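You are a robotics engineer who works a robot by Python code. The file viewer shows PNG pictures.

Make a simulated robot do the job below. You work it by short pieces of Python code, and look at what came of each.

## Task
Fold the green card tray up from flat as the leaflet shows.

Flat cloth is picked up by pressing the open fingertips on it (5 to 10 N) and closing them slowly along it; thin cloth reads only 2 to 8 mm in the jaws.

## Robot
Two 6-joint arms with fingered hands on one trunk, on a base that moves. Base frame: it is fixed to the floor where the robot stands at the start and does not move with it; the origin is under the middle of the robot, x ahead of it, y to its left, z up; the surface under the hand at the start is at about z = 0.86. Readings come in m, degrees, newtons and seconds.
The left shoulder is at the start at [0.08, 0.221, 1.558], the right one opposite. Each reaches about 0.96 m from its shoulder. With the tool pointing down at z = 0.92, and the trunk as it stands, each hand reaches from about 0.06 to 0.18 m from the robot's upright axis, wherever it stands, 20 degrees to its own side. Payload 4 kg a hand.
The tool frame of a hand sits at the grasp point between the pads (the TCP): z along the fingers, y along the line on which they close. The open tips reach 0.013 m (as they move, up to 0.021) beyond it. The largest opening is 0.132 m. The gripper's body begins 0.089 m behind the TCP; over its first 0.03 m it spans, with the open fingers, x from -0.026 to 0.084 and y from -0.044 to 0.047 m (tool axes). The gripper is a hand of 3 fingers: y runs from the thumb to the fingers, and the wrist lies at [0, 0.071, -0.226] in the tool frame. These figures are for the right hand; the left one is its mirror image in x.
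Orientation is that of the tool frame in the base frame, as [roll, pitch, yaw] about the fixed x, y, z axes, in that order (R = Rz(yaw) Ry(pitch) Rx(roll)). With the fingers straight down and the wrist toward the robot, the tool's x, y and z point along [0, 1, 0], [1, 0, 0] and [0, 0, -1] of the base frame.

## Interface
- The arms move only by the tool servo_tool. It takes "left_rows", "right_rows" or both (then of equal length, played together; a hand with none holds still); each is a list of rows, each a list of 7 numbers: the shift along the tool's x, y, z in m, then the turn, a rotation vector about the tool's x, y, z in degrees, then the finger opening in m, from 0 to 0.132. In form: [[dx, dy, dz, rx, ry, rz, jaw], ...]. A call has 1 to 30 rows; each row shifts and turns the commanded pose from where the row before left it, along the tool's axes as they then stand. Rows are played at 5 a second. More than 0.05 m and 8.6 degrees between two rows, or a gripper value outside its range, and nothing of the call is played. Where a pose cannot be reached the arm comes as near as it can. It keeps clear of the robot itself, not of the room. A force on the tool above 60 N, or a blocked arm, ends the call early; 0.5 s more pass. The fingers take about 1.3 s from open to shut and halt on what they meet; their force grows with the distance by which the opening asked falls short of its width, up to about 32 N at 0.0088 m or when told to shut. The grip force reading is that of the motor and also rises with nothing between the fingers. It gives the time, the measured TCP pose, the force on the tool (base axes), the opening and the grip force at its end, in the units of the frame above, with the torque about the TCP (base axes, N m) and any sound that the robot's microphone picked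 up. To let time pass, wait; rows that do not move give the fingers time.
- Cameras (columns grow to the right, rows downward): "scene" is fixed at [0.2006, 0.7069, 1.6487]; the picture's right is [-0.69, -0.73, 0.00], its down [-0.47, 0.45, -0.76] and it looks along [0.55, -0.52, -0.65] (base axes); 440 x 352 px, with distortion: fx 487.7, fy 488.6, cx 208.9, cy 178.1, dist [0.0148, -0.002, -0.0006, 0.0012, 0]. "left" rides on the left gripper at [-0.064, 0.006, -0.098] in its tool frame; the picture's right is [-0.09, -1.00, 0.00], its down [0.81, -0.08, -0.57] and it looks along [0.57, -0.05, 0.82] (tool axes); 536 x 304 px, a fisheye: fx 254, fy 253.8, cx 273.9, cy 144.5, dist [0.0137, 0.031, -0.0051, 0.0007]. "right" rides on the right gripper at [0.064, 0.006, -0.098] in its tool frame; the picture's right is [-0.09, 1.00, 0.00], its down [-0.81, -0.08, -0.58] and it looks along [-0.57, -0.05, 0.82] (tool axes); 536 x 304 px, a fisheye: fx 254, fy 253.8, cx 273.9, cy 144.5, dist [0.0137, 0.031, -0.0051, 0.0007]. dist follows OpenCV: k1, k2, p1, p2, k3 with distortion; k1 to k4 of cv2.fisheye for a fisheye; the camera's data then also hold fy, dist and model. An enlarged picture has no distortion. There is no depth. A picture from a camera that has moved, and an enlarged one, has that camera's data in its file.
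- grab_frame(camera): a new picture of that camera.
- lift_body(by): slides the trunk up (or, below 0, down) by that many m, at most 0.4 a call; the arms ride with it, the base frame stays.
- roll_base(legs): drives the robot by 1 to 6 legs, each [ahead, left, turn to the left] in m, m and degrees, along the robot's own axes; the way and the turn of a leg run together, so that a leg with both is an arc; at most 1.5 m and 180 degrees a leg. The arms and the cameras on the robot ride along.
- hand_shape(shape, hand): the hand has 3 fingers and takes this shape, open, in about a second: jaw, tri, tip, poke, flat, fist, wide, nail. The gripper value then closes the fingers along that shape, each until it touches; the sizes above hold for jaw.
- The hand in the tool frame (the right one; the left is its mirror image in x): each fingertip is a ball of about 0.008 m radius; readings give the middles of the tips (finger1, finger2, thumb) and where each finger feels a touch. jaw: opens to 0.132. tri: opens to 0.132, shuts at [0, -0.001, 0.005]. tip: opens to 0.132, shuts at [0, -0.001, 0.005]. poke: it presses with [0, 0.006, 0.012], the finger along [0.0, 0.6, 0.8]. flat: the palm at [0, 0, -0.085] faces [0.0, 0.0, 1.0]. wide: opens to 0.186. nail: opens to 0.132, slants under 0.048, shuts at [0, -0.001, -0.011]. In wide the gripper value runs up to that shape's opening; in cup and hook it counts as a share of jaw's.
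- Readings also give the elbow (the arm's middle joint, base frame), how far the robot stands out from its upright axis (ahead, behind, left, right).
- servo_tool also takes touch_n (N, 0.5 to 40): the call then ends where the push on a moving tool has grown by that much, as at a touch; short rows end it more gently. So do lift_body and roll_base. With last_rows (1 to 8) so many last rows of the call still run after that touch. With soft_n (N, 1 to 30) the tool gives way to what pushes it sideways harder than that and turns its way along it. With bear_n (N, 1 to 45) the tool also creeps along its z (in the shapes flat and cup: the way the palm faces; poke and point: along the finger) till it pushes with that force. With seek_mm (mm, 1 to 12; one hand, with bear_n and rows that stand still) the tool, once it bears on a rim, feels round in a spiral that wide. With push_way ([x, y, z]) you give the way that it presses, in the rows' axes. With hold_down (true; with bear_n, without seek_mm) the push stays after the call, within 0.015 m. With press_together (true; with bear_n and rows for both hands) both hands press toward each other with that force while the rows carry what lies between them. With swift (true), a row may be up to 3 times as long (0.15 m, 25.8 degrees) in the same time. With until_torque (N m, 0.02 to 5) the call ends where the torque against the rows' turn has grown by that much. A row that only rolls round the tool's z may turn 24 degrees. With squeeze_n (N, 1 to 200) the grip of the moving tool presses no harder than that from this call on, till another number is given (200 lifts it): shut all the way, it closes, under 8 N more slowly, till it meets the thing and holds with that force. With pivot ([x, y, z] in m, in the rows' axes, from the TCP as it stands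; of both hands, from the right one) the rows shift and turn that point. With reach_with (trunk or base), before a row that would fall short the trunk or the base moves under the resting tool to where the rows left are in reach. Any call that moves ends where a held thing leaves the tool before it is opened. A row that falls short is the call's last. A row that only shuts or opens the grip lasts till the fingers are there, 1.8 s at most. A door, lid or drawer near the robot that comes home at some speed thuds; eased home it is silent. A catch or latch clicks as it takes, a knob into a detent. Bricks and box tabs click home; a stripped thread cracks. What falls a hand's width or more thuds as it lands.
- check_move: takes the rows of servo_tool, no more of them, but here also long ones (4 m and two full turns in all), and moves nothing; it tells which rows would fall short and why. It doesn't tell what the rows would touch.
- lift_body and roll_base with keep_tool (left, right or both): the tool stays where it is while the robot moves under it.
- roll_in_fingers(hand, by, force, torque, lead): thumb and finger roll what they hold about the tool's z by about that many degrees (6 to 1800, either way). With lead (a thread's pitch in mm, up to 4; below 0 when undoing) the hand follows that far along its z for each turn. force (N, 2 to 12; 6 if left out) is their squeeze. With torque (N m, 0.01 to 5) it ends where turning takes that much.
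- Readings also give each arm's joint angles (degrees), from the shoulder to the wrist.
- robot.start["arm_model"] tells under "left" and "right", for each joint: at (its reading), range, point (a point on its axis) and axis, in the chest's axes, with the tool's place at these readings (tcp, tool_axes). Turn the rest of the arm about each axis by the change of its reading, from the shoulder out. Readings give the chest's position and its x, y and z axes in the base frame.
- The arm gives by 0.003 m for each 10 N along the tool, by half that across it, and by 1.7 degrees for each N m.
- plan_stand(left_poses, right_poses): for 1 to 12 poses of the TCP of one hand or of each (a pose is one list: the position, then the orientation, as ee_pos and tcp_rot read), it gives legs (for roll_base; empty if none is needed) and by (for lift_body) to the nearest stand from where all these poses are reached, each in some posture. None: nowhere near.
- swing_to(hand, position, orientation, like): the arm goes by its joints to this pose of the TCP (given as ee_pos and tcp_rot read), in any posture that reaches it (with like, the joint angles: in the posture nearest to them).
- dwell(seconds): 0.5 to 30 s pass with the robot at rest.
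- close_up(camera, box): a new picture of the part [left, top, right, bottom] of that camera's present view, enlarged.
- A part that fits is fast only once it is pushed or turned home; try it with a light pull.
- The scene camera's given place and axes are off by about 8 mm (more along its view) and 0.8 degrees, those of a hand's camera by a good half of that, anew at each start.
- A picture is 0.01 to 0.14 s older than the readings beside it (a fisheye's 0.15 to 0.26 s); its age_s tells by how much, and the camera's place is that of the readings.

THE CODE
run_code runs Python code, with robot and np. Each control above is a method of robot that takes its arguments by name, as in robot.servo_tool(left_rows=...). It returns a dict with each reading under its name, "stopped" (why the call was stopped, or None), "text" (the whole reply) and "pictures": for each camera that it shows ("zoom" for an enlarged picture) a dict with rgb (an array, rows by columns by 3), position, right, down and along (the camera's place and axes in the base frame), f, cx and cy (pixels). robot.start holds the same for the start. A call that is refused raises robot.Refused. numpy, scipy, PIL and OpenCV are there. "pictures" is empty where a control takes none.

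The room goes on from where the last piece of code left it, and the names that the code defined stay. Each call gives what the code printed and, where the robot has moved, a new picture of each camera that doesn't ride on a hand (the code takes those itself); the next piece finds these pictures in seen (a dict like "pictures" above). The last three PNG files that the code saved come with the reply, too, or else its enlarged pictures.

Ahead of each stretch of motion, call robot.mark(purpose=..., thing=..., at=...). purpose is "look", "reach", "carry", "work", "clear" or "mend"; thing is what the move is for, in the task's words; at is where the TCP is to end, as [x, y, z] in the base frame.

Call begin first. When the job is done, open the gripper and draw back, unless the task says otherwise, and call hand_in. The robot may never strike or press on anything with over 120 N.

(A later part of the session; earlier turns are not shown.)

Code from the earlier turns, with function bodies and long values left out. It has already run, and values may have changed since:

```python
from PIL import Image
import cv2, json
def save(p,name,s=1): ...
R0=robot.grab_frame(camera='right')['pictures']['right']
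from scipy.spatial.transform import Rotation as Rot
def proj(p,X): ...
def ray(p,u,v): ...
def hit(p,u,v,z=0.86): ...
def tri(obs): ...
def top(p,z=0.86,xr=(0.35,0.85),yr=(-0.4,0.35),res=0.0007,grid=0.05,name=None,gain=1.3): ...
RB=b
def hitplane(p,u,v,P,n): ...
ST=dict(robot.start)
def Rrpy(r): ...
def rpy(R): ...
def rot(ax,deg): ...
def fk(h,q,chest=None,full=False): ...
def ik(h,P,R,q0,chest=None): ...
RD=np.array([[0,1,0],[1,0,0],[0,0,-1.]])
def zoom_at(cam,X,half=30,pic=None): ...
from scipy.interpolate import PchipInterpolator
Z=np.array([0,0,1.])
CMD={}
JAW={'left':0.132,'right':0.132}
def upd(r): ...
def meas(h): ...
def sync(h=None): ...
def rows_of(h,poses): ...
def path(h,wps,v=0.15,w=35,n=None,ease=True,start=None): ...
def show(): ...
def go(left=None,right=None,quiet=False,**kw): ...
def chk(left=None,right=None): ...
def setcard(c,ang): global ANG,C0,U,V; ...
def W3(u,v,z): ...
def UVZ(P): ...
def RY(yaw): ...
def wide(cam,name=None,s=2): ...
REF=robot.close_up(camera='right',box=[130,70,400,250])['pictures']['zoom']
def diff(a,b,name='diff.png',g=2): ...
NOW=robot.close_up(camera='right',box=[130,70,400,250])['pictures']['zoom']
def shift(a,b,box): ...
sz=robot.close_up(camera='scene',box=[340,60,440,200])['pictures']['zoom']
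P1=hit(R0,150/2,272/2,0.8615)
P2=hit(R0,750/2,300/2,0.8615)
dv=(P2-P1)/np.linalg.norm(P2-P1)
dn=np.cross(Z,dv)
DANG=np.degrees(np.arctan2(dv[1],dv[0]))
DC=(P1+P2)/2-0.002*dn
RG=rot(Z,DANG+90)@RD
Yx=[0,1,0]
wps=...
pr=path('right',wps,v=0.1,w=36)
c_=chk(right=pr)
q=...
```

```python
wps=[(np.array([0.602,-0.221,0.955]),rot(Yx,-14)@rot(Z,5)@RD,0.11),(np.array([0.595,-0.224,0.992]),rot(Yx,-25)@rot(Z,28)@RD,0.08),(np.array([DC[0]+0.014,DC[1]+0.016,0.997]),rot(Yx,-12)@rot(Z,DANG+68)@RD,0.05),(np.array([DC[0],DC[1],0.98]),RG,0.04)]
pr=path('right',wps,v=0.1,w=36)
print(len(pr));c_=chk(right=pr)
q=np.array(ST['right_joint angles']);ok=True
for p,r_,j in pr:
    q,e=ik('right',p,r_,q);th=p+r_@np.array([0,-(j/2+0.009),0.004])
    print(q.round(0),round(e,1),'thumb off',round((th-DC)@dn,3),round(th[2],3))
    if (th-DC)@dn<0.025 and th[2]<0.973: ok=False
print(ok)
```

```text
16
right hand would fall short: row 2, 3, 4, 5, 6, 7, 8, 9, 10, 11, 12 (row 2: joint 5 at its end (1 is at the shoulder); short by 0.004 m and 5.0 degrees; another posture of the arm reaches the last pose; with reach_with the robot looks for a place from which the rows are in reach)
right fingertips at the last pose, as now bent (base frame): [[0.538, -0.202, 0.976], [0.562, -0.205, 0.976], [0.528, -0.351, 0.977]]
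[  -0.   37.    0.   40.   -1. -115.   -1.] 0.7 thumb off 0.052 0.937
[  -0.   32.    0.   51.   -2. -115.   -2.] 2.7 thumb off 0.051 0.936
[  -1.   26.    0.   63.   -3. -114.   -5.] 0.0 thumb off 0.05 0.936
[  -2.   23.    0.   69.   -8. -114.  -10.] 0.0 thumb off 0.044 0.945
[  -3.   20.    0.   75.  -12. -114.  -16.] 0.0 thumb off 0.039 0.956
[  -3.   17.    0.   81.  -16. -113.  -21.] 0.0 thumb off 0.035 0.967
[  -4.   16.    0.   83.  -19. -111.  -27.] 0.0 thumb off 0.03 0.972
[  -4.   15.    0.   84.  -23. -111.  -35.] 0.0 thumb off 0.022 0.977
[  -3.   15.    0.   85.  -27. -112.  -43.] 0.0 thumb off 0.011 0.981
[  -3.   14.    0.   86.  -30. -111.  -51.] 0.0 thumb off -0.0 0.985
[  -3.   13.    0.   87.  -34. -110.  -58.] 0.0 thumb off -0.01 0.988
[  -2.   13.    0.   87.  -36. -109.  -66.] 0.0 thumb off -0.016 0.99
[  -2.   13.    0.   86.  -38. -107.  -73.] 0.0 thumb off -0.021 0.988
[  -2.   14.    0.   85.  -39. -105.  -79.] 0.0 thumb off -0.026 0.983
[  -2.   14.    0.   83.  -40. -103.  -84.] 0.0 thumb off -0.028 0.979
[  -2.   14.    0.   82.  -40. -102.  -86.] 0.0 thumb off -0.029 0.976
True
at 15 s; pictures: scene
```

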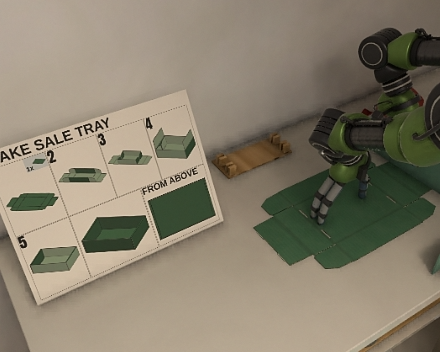

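```python
def jpath(h,qs,ns,jaws,Pend=None,Rend=None):
    q0=np.array(ST[h+'_joint angles'],float);P0,R0_=CMD[h]
    qs=[q0]+[np.array(q,float) for q in qs];T=np.r_[0,np.cumsum(ns)]
    f=PchipInterpolator(T,np.array(qs));p0,r0=fk(h,q0);p1,r1=fk(h,qs[-1])
    dP0=P0-p0;dR0=Rot.from_matrix(R0_@r0.T).as_rotvec()
    dP1=(Pend-p1) if Pend is not None else dP0;dR1=Rot.from_matrix(Rend@r1.T).as_rotvec() if Rend is not None else dR0
    out=[]
    for t in range(1,T[-1]+1):
        p,r_=fk(h,f(t));s=t/T[-1]
        r_=Rot.from_matrix(r_).as_matrix()
        out.append((p+dP0*(1-s)+dP1*s,Rot.from_rotvec(dR0*(1-s)+dR1*s).as_matrix()@r_,float(np.interp(t,T,[JAW[h]]+list(jaws)))))
    return out
qe,e=ik('right',np.array([DC[0],DC[1],0.98]),RG,[-2,14,0,82,-40,-102,-86])
for q1 in ([-1,25,0,65,-8,-106,-10],[-1,26,0,63,-10,-102,-14]):
    pr=jpath('right',[q1,[-3,15,0,85,-30,-103,-52],qe],[6,6,5],[0.09,0.055,0.04],np.array([DC[0],DC[1],0.98]),RG)
    c_=chk(right=pr)
    for (p,r_,j),row in zip(pr,rows_of('right',pr)):
        th=p+r_@np.array([0,-(j/2+0.009),0.004])
        print(p.round(3),rpy(r_).round(0),'thumb off',round((th-DC)@dn,3),round(th[2],3),round(np.linalg.norm(row[3:6]),1))
```

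```text
every row is in reach
right fingertips at the last pose, as now bent (base frame): [[0.538, -0.202, 0.976], [0.562, -0.206, 0.976], [0.528, -0.351, 0.977]]
[ 0.61  -0.222  0.941] [175.   0.  90.] thumb off 0.054 0.931 4.8
[ 0.62  -0.222  0.942] [171.   1.  92.] thumb off 0.054 0.927 4.7
[ 0.629 -0.224  0.944] [167.   1.  93.] thumb off 0.053 0.925 4.6
[ 0.635 -0.225  0.949] [163.   2.  96.] thumb off 0.051 0.927 4.5
[ 0.639 -0.227  0.954] [160.   4.  98.] thumb off 0.048 0.931 4.3
[ 0.641 -0.229  0.961] [157.   5. 101.] thumb off 0.045 0.936 4.1
[ 0.641 -0.23   0.969] [155.   7. 105.] thumb off 0.041 0.944 5.0
[ 0.638 -0.232  0.979] [154.  10. 111.] thumb off 0.035 0.955 6.9
[ 0.632 -0.234  0.988] [155.  13. 118.] thumb off 0.029 0.966 8.0
[ 0.624 -0.237  0.997] [157.  15. 127.] thumb off 0.022 0.977 8.5
[ 0.614 -0.241  1.001] [161.  17. 135.] thumb off 0.015 0.985 8.2
[ 0.603 -0.245  1.001] [165.  17. 143.] thumb off 0.01 0.988 7.5
[ 0.593 -0.25   0.998] [169.  15. 149.] thumb off 0.003 0.988 6.9
[ 0.582 -0.255  0.995] [172.  13. 155.] thumb off -0.004 0.987 6.9
[ 0.569 -0.262  0.991] [175.   9. 161.] thumb off -0.012 0.985 6.9
[ 0.555 -0.269  0.987] [178.   5. 167.] thumb off -0.02 0.981 7.0
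[ 0.54  -0.277  0.98 ] [180.   0. 171.] thumb off -0.029 0.976 7.3
every row is in reach
right fingertips at the last pose, as now bent (base frame): [[0.538, -0.202, 0.976], [0.562, -0.205, 0.976], [0.528, -0.351, 0.977]]
[ 0.615 -0.223  0.94 ] [174.   1.  91.] thumb off 0.053 0.929 5.9
[ 0.631 -0.225  0.94 ] [169.   1.  93.] thumb off 0.052 0.923 5.8
[ 0.643 -0.226  0.943] [164.   2.  95.] thumb off 0.05 0.921 5.6
[ 0.652 -0.227  0.947] [160.   3.  98.] thumb off 0.048 0.923 5.3
[ 0.657 -0.229  0.953] [157.   5. 101.] thumb off 0.046 0.927 4.9
[ 0.657 -0.23   0.96 ] [155.   7. 105.] thumb off 0.042 0.934 4.3
[ 0.653 -0.231  0.968] [154.   9. 109.] thumb off 0.038 0.942 4.9
[ 0.647 -0.233  0.978] [154.  11. 115.] thumb off 0.033 0.954 6.2
[ 0.638 -0.235  0.988] [155.  14. 121.] thumb off 0.027 0.966 6.9
[ 0.627 -0.237  0.996] [158.  16. 129.] thumb off 0.021 0.977 7.2
[ 0.615 -0.241  1.001] [161.  17. 136.] thumb off 0.015 0.985 7.1
[ 0.603 -0.245  1.001] [165.  17. 143.] thumb off 0.01 0.988 6.8
[ 0.592 -0.25   0.998] [169.  15. 149.] thumb off 0.003 0.988 6.7
[ 0.581 -0.255  0.995] [172.  12. 155.] thumb off -0.004 0.987 6.7
[ 0.568 -0.262  0.991] [175.   9. 161.] thumb off -0.012 0.985 6.9
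[ 0.555 -0.269  0.986] [178.   5. 166.] thumb off -0.02 0.981 7.1
[ 0.54  -0.277  0.98 ] [180.   0. 171.] thumb off -0.029 0.976 7.5
at 15 s; pictures: scene
```

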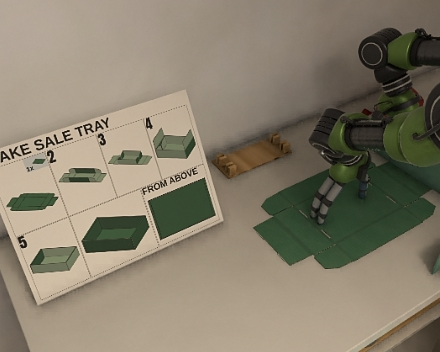

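```python
pr=jpath('right',[[-1,25,0,65,-8,-106,-10],[-3,15,0,85,-30,-103,-52],qe],[6,7,6],[0.09,0.055,0.04],np.array([DC[0],DC[1],0.98]),RG)
robot.mark(purpose='reach',thing='divider standing on the card',at=[DC[0],DC[1],0.942])
r=go(right=pr);print(ST['right_fingertips'])
R2=wide('right','r.png')
rz=robot.close_up(camera='right',box=[190,90,360,220])['pictures']['zoom'];save(rz,'rz.png',2)
```

```text
left [ 0.5909 -0.0459  0.8748] [179.7   0.  169.9] F [-0.5, -0.2, 4.2] M [0.1, -0.05, 0.0] w 0.119 g 0.0 q [-20.7, 42.1, 0.0, 17.9, 46.1, -60.8, 76.8] err [0.  1.3 0.7]
right [ 0.5374 -0.2764  0.9804] [ 1.800e+02 -1.000e-01  1.714e+02] F [0.2, -0.4, 0.8] M [0.0, -0.03, -0.01] w 0.038 g 0.1 q [-1.8, 13.2, 0.0, 84.1, -40.3, -102.3, -86.7] err [-2.2  0.7  0.4]
t 20.4 stopped None {'left_still pressing with': 5, 'left_touch': [[-0.011, 0.0736, 0.0115], None, [-0.0002, -0.0694, 0.0123]], "right joints allow a turn about the tool's z of": [20.0, -80.0]} chest [0.003, -0.0009, 1.5582]
[[0.0122, 0.0281, 0.0066], [-0.012, 0.0272, 0.006], [-0.0003, -0.0294, 0.0044]]
at 20 s; pictures: scene, r.png, rz.png
```

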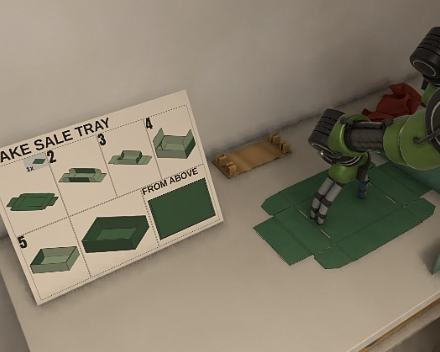

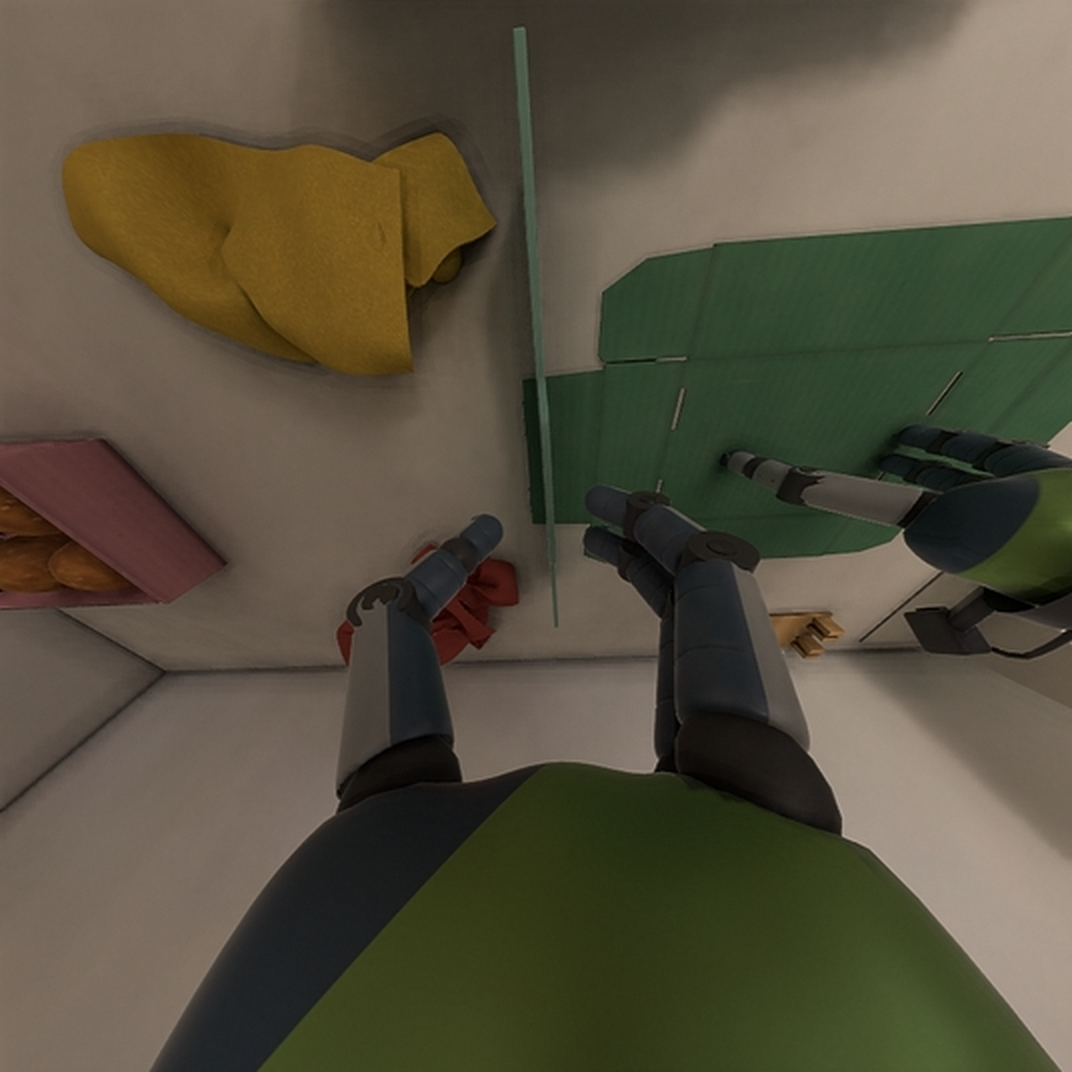

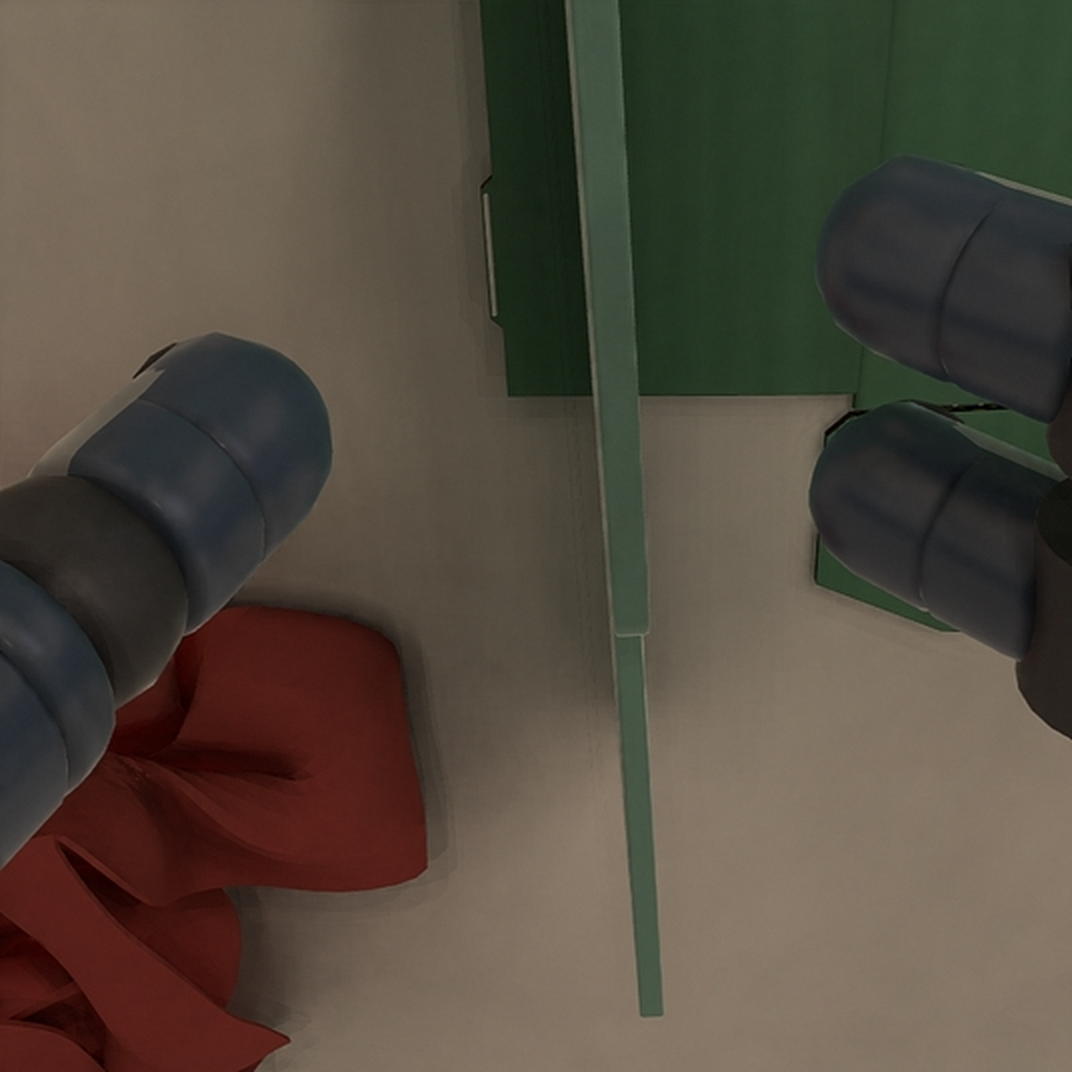

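```python
P,R=meas('right')
tips=[P+R@np.array(t) for t in ST['right_fingertips']]
print('proj tips',proj(rz,tips)*2, rz['f'])
im=np.asarray(rz['rgb']).astype(np.uint8).copy();im=cv2.resize(im,None,fx=2,fy=2)
for t in tips:
    u,v=proj(rz,t)[0]*2;rad=0.008*rz['f']*2/((t-rz['position'])@rz['along']);cv2.circle(im,(int(u),int(v)),int(rad),(255,255,0),1)
Image.fromarray(im).save('rz.png')
for (u,v,z) in [(594,2,0.955),(632,632,0.955),(651,1015,0.931),(630,650,0.931)]:
    X=hit(rz,u/2,v/2,z);print(X.round(4),(R.T@(X-P)).round(4))
X=hit(R2,520/2,29/2,0.931);print(X.round(4),(R.T@(X-P)).round(4))
print('cam',R.T@(rz['position']-P))
print(tri([(rz,641/2,1016/2),(RB,662/2,565/2)]))
top(R2,z=0.8615,name='t1.png',xr=(0.38,0.76),yr=(-0.36,0.05),res=0.0004,grid=0.02,gain=1.6);
```

```text
proj tips [[880.42526397 192.42389722]
 [858.55218308 458.36194978]
 [167.88320473 404.34042961]] 750.0
[ 0.5162 -0.2654  0.955 ] [0.0225 0.0077 0.0254]
[ 0.5848 -0.2762  0.955 ] [-0.0469  0.0073  0.0253]
[ 0.6871 -0.2925  0.931 ] [-0.1505  0.0065  0.0491]
[ 0.6088 -0.2799  0.931 ] [-0.0712  0.0072  0.0493]
[ 0.3963 -0.2464  0.931 ] [0.1439 0.0086 0.0497]
cam [ 0.06292709  0.00567978 -0.09859032]
(array([ 0.6836426 , -0.29371649,  0.93401971]), [array([-0.3,  2. ]), array([-1.1, -1.1])])
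at 20 s; pictures: rz.png, t1.png
```

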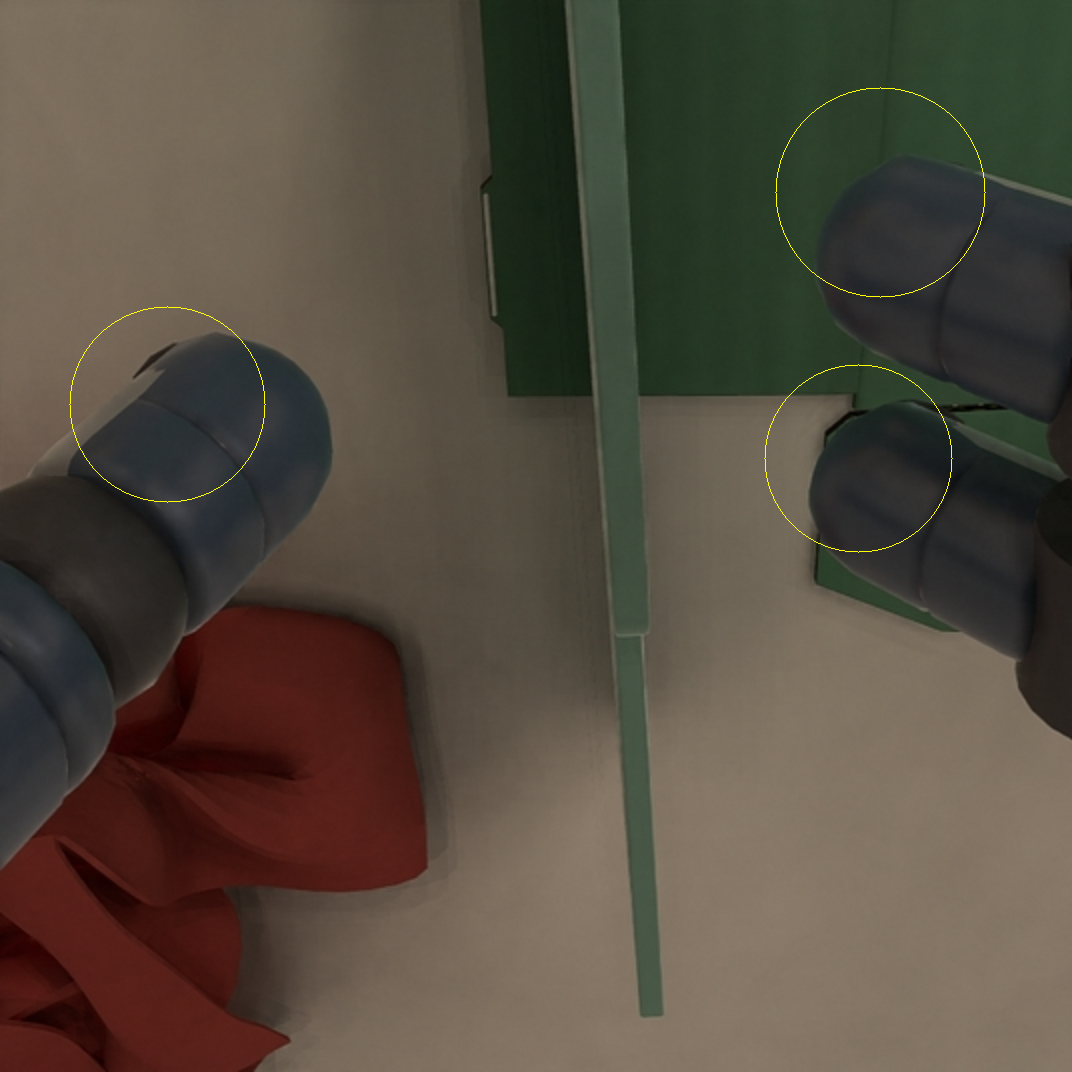

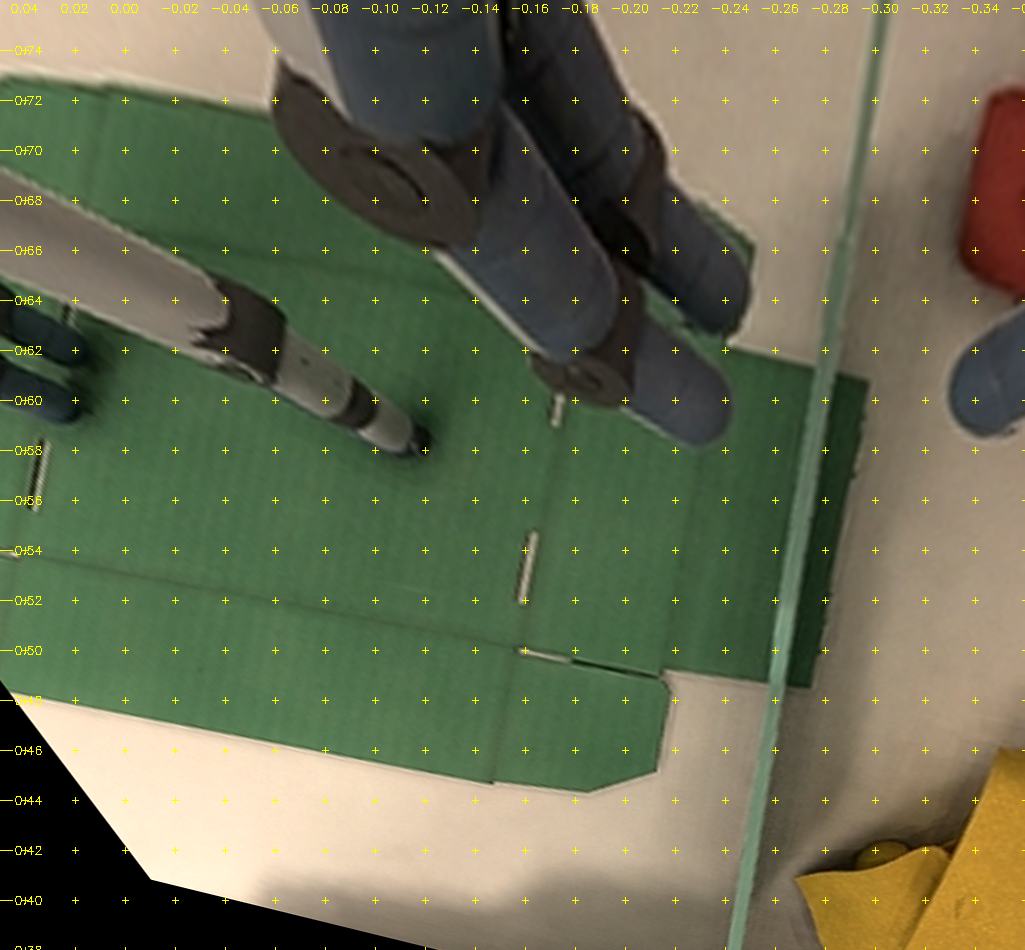

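```python
P,R=meas('right')
corr=P-CMD['right'][0]
T=P+R@np.array([0,0.004,0]);T[2]=0.945;T[0]+=0.001
robot.mark(purpose='reach',thing='divider standing on the card',at=list(T))
Tc=T-np.array([0,corr[1],0])
pr=path('right',[(Tc,RG,0.022)],n=5)
r=go(right=pr);print(ST['right_fingertips'],T)
rz=robot.close_up(camera='right',box=[190,90,360,220])['pictures']['zoom'];save(rz,'rz.png',2)
R3=wide('right')
```

```text
left [ 0.5911 -0.0458  0.8753] [179.7   0.  169.9] F [-0.3, -0.5, 5.8] M [0.17, -0.02, 0.0] w 0.1189 g 2.5 q [-20.7, 42.1, 0.0, 18.0, 46.1, -60.8, 76.9] err [0.2 1.4 1.2]
right [ 0.5374 -0.2731  0.9475] [ 1.800e+02 -1.000e-01  1.714e+02] F [1.1, 0.6, 0.1] M [-0.01, 0.0, 0.0] w 0.0212 g 0.1 q [-2.2, 13.5, 0.0, 77.9, -39.6, -98.1, -82.6] err [-1.6  0.   2.5]
t 22.0 stopped None {'left_still pressing with': 5, 'left_touch': [[-0.0112, 0.0717, 0.0129], [0.0117, 0.0714, 0.0129], [-0.0001, -0.067, 0.0119]], "right joints allow a turn about the tool's z of": [30.0, -80.0]} chest [0.004, -0.001, 1.5588]
[[0.0114, 0.0173, 0.0034], [-0.0116, 0.017, 0.0035], [0.0, -0.0149, 0.0032]] [ 0.53899814 -0.27244497  0.945     ]
at 22 s; pictures: scene, rz.png
```

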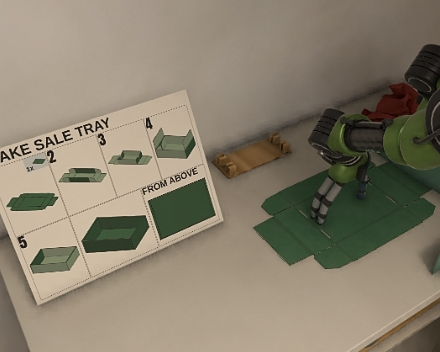

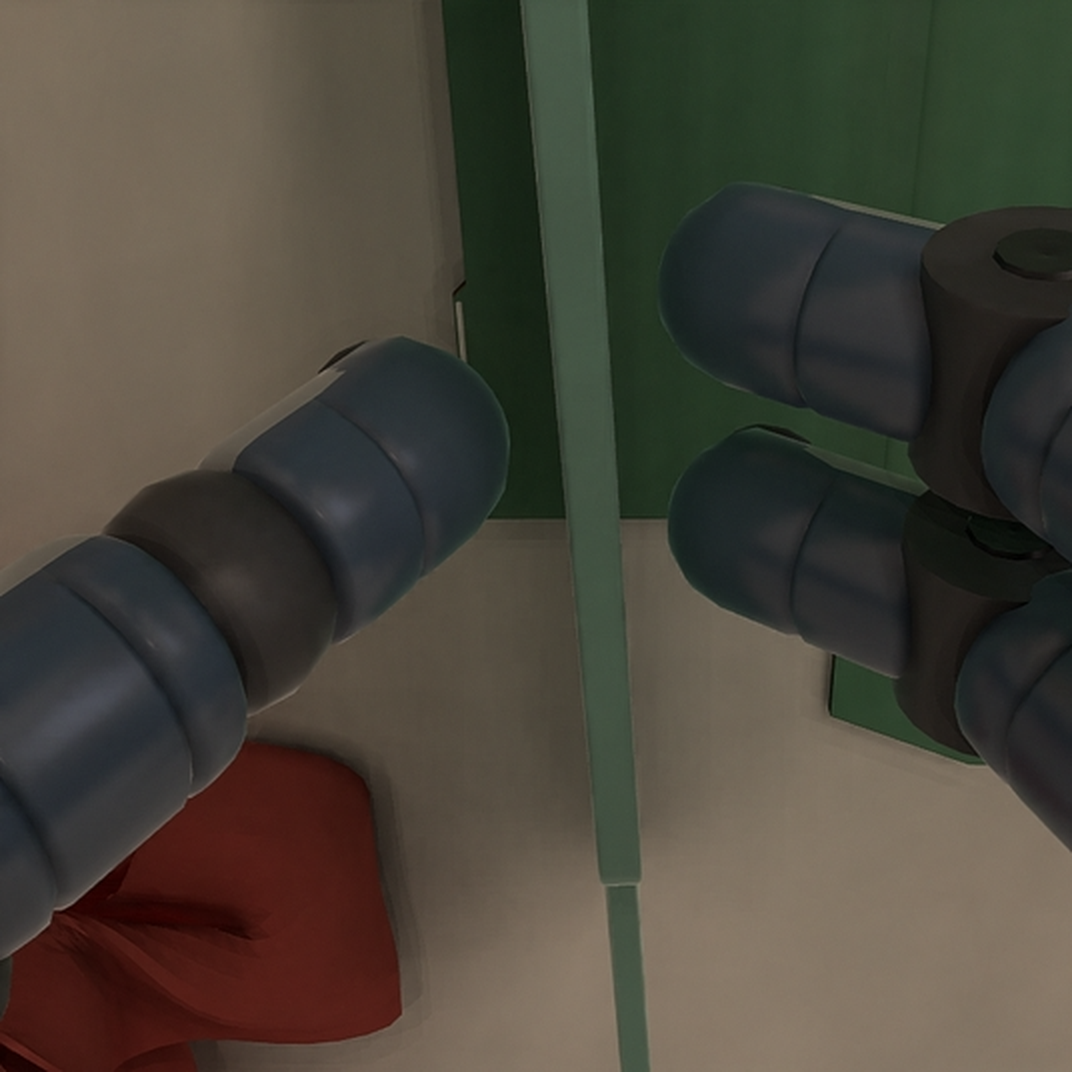

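```python
P,R=CMD['right']
DIV_REF=rz;DIV_POSE=meas('right')
robot.mark(purpose='work',thing='divider standing on the card',at=list(P+0.006*Z))
r=go(right=[(P,R,0.012),(P,R,0.0),(P,R,0.0),(P,R,0.0)],squeeze_n=7)
print(ST['right_fingertips'])
if ST['right_finger_force']>2:
    r=go(right=[(P+Z*d,R,0.0) for d in (0.001,0.003,0.005,0.006)]+[(P+Z*0.006,R,0.0)]*2)
rz=robot.close_up(camera='right',box=[190,90,360,220])['pictures']['zoom'];save(rz,'rz.png',2)
R4=wide('right','r.png')
L5=wide('left','l.png')
```

```text
left [ 0.5924 -0.0461  0.874 ] [179.7   0.  169.9] F [0.0, 0.3, 3.3] M [0.08, -0.03, 0.02] w 0.119 g 0.6 q [-20.6, 41.4, 0.0, 19.5, 45.8, -61.4, 77.5] err [ 1.5  1.1 -0.1]
right [ 0.5376 -0.273   0.9472] [ 1.800e+02 -1.000e-01  1.714e+02] F [0.7, 0.7, 0.0] M [0.0, 0.01, -0.02] w 0.0011 g 6.5 q [-2.2, 13.6, 0.0, 77.9, -39.5, -98.0, -82.6] err [-1.4  0.1  2.2]
t 24.7 stopped None {'left_mean force': [-0.14, -0.47, 5.07], 'left_still pressing with': 5, 'left_touch': [[-0.0106, 0.071, 0.0132], None, [-0.0007, -0.0668, 0.0139]], 'right_mean force': [-0.1, 0.08, 0.18], 'right_touch': [[0.0117, 0.0019, 0.0047], [-0.0125, 0.0013, 0.0055], [0.0, -0.0015, 0.0039]], "right joints allow a turn about the tool's z of": [30.0, -80.0]} chest [0.0042, -0.0012, 1.5587]
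[[0.0122, 0.0087, 0.0043], [-0.0117, 0.0088, 0.0053], [-0.0008, -0.008, 0.0034]]
left [ 0.5924 -0.0462  0.874 ] [179.7   0.  169.9] F [0.1, -0.2, 4.3] M [0.06, -0.03, 0.04] w 0.1201 g 0.6 q [-20.6, 41.3, 0.0, 19.5, 45.8, -61.4, 77.5] err [ 1.5  1.  -0.1]
right [ 0.5405 -0.2724  0.952 ] [180.   -0.2 171.4] F [-0.8, 0.7, -0.4] M [-0.01, 0.02, 0.01] w 0.0011 g 6.5 q [-2.3, 13.5, 0.0, 79.0, -39.7, -98.9, -83.2] err [1.5 0.7 1. ]
t 26.0 stopped None {'left_mean force': [-0.02, -0.54, 4.21], 'left_still pressing with': 5, 'left_touch': [[-0.0102, 0.0724, 0.0134], [0.0122, 0.0672, 0.0131], [-0.0004, -0.0672, 0.0126]], 'right_mean force': [-0.4, 0.09, -0.87], 'right_touch': [[0.012, 0.0025, 0.0055], [-0.0126, 0.0011, 0.0048], [-0.0002, -0.0026, 0.0046]], "right joints allow a turn about the tool's z of": [30.0, -80.0]} chest [0.0042, -0.0013, 1.5587]
at 26 s; pictures: scene, rz.png, r.png, l.png
```

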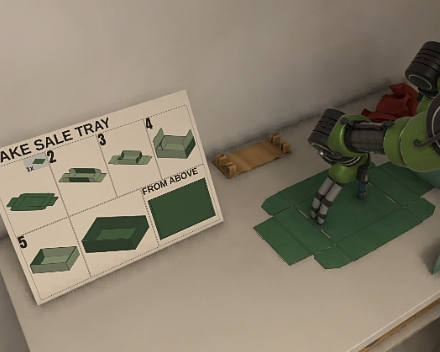

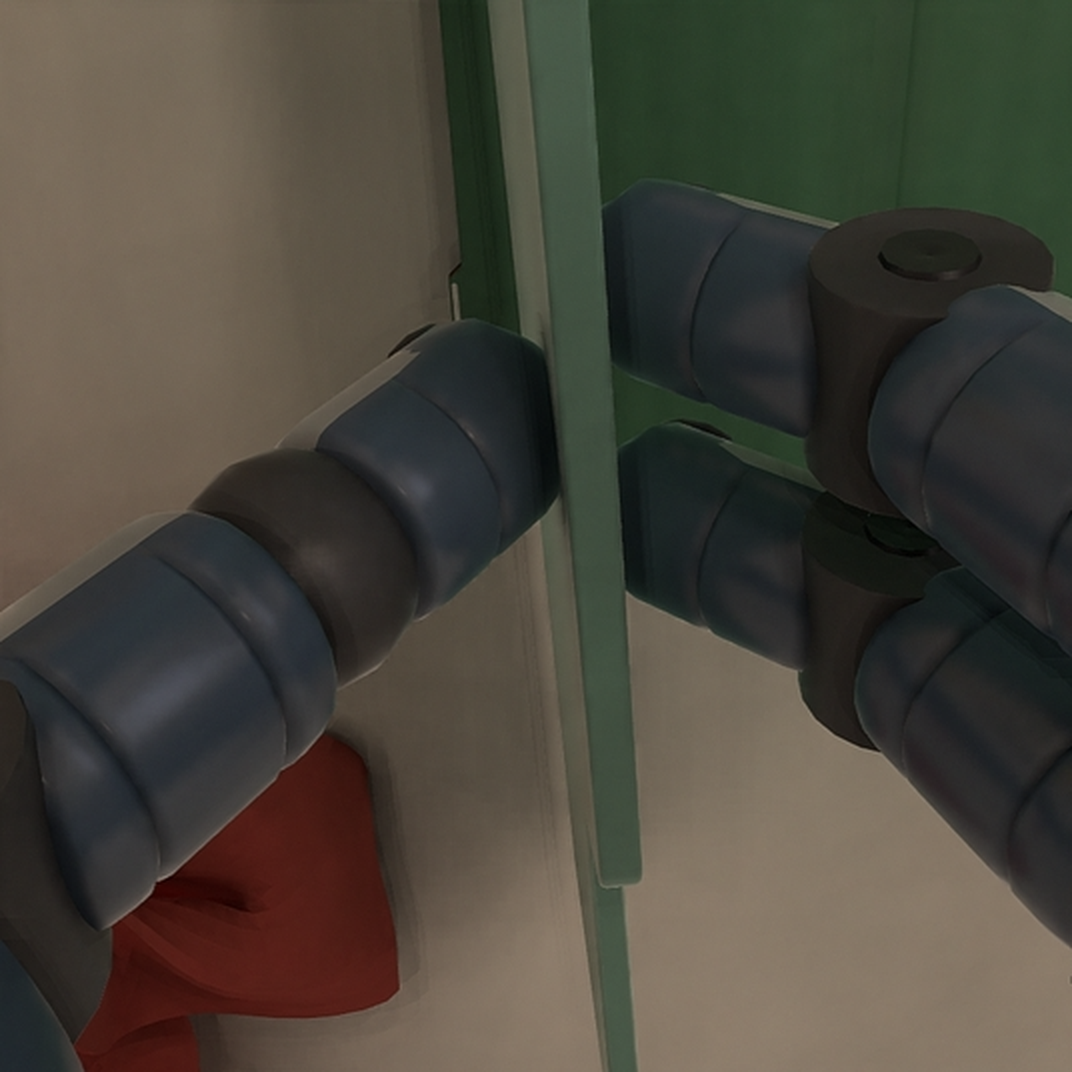

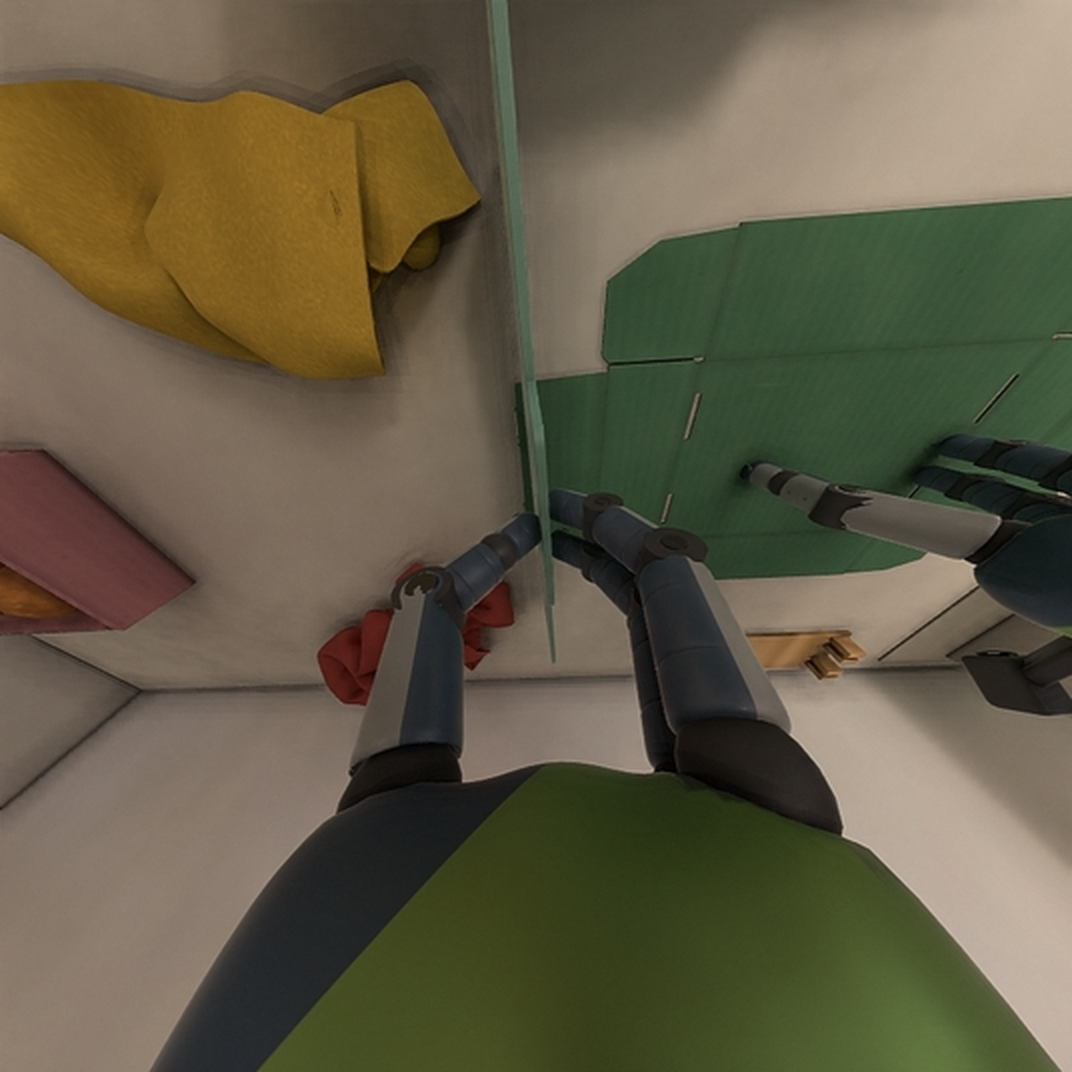

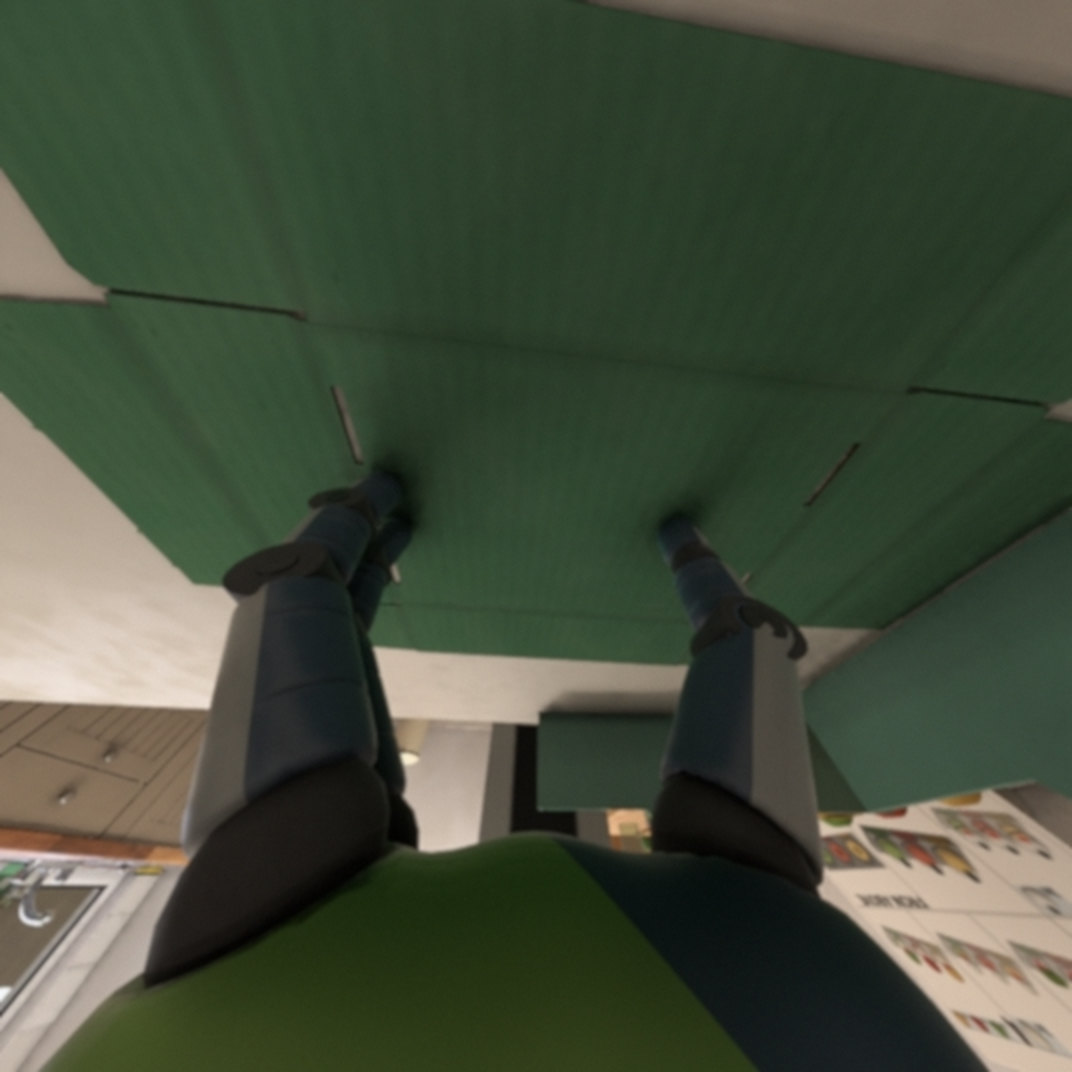

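```python
setcard((0.5833,-0.0714),-10.45)
sync('left');P,R=CMD['left']
th=np.array([0,-0.069,0.012]);Rt=R@rot([1,0,0],-2.0);Pt=P+R@th-Rt@th
D=np.array([-0.008,0.156,0]);dd=D/np.linalg.norm(D)
robot.mark(purpose='carry',thing='green card tray',at=list(Pt+D))
ps=[(Pt,Rt,0.12)]*2+[(Pt+dd*d,Rt,0.12) for d in (0.003,0.009,0.017,0.025,0.030)]
Z0=Pt.copy()
r=go(left=ps,bear_n=5,hold_down=True)
R5=wide('right','r.png');diff(R4,R5)
```

```text
left [ 0.5882 -0.017   0.8741] [178.3   0.  170. ] F [-0.2, -1.9, 4.1] M [-0.27, 0.04, 0.01] w 0.1201 g 0.1 q [-18.5, 34.7, 0.0, 32.5, 41.9, -67.0, 81.5] err [0. 0. 0.]
right [ 0.5407 -0.2725  0.952 ] [ 1.800e+02 -1.000e-01  1.714e+02] F [0.3, 0.2, -0.3] M [-0.02, 0.0, 0.02] w 0.0011 g 7.5 q [-2.3, 13.5, 0.0, 79.0, -39.6, -98.9, -83.2] err [1.7 0.6 1. ]
t 27.9 stopped None {'left_still pressing with': 5, 'left_touch': [None, None, [-0.0001, -0.0713, 0.011]], 'right_touch': [[0.0124, 0.0022, 0.0045], [-0.0116, 0.0008, 0.0052], [0.0, -0.0015, 0.0038]], "left joints allow a turn about the tool's z of": [10.0, -70.0]} chest [0.0043, -0.0013, 1.5587]
at 28 s; pictures: scene, r.png, diff.png
```

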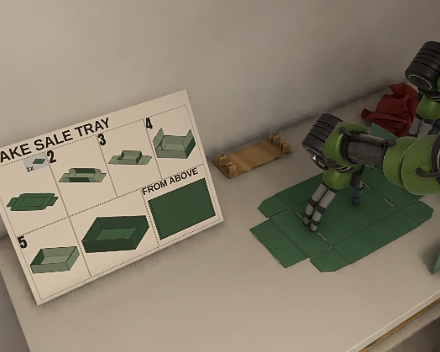

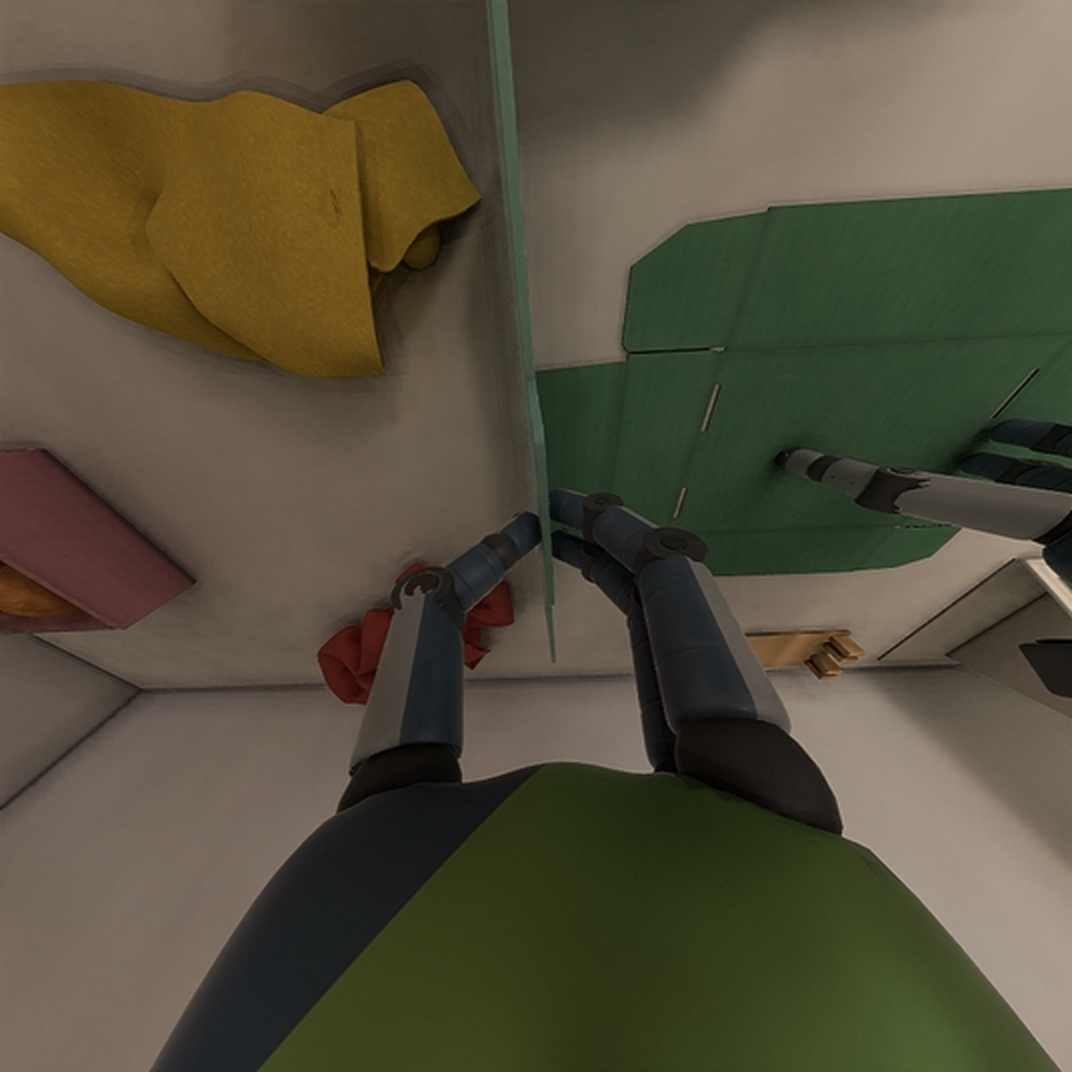

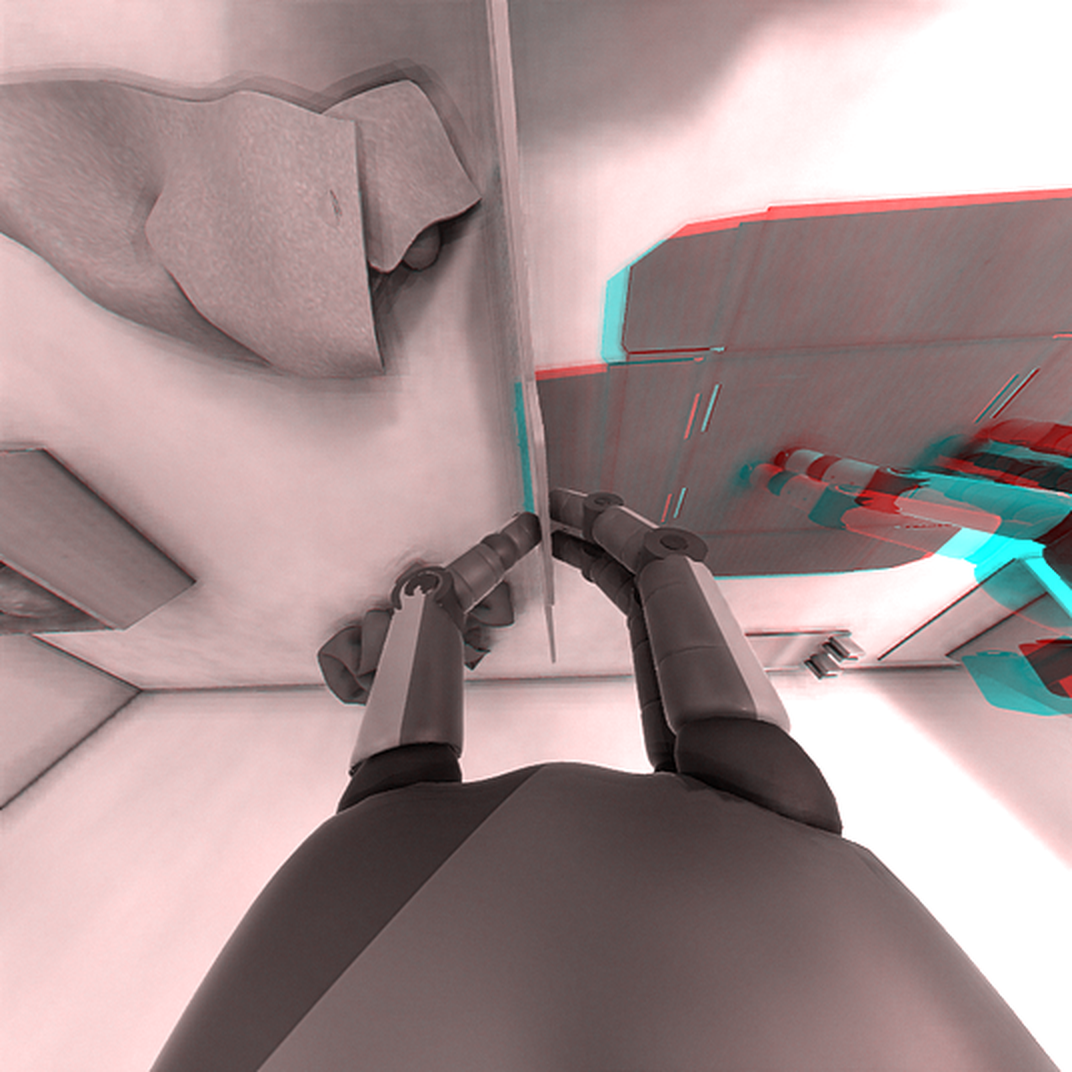

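```python
P,R=CMD['left']
dd=np.array([0.0,1,0])
robot.mark(purpose='carry',thing='green card tray',at=list(P+dd*0.10))
ps=path('left',[(P+dd*0.10,R,0.132)],v=0.055)
ps=[(p,r_,0.132 if i else 0.126) for i,(p,r_,j) in enumerate(ps)]
r=go(left=ps,bear_n=5,hold_down=True);print(ST['left_fingertips'])
R6=wide('right','r.png')
def fixcam(p,h,d):
    q=dict(p);Rc=np.array([p['right'],p['down'],p['along']]).T
    q['position']=np.asarray(p['position'])+Rc@CAMR[h].T@np.asarray(d);return q
CAMR={'right':np.array([[-0.09,1,0],[-0.81,-0.08,-0.58],[-0.57,-0.05,0.82]]).T,'left':np.array([[-0.09,-1,0],[0.81,-0.08,-0.57],[0.57,-0.05,0.82]]).T}
top(fixcam(R6,'right',[0.003,-0.0035,0]),z=0.8615,name='t1.png',xr=(0.38,0.76),yr=(-0.32,0.2),res=0.0005,grid=0.02,gain=1.6);
```

```text
left [0.5891 0.0856 0.8755] [178.8   0.  169.9] F [-0.6, -1.2, 4.2] M [-0.34, 0.05, 0.02] w 0.132 g 0.0 q [-7.8, 27.6, 0.0, 44.6, 39.8, -77.5, 76.9] err [0. 0. 0.]
right [ 0.5406 -0.2724  0.9521] [ 1.800e+02 -1.000e-01  1.714e+02] F [-0.7, 0.7, -0.8] M [0.01, 0.0, -0.01] w 0.0008 g 6.7 q [-2.3, 13.5, 0.0, 79.0, -39.6, -98.9, -83.2] err [1.6 0.7 1.1]
t 30.9 stopped None {'left_still pressing with': 5, 'left_touch': [None, None, [0.0002, -0.0757, 0.0109]], 'right_touch': [[0.0118, 0.0025, 0.0053], [-0.0118, 0.0029, 0.0059], [-0.0002, -0.0019, 0.0035]], "left joints allow a turn about the tool's z of": [30.0, -80.0]} chest [0.0041, -0.0011, 1.5587]
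[[-0.0115, 0.0739, 0.006], [0.0118, 0.0745, 0.0048], [-0.0007, -0.0764, 0.0032]]
at 31 s; pictures: scene, r.png, t1.png
```

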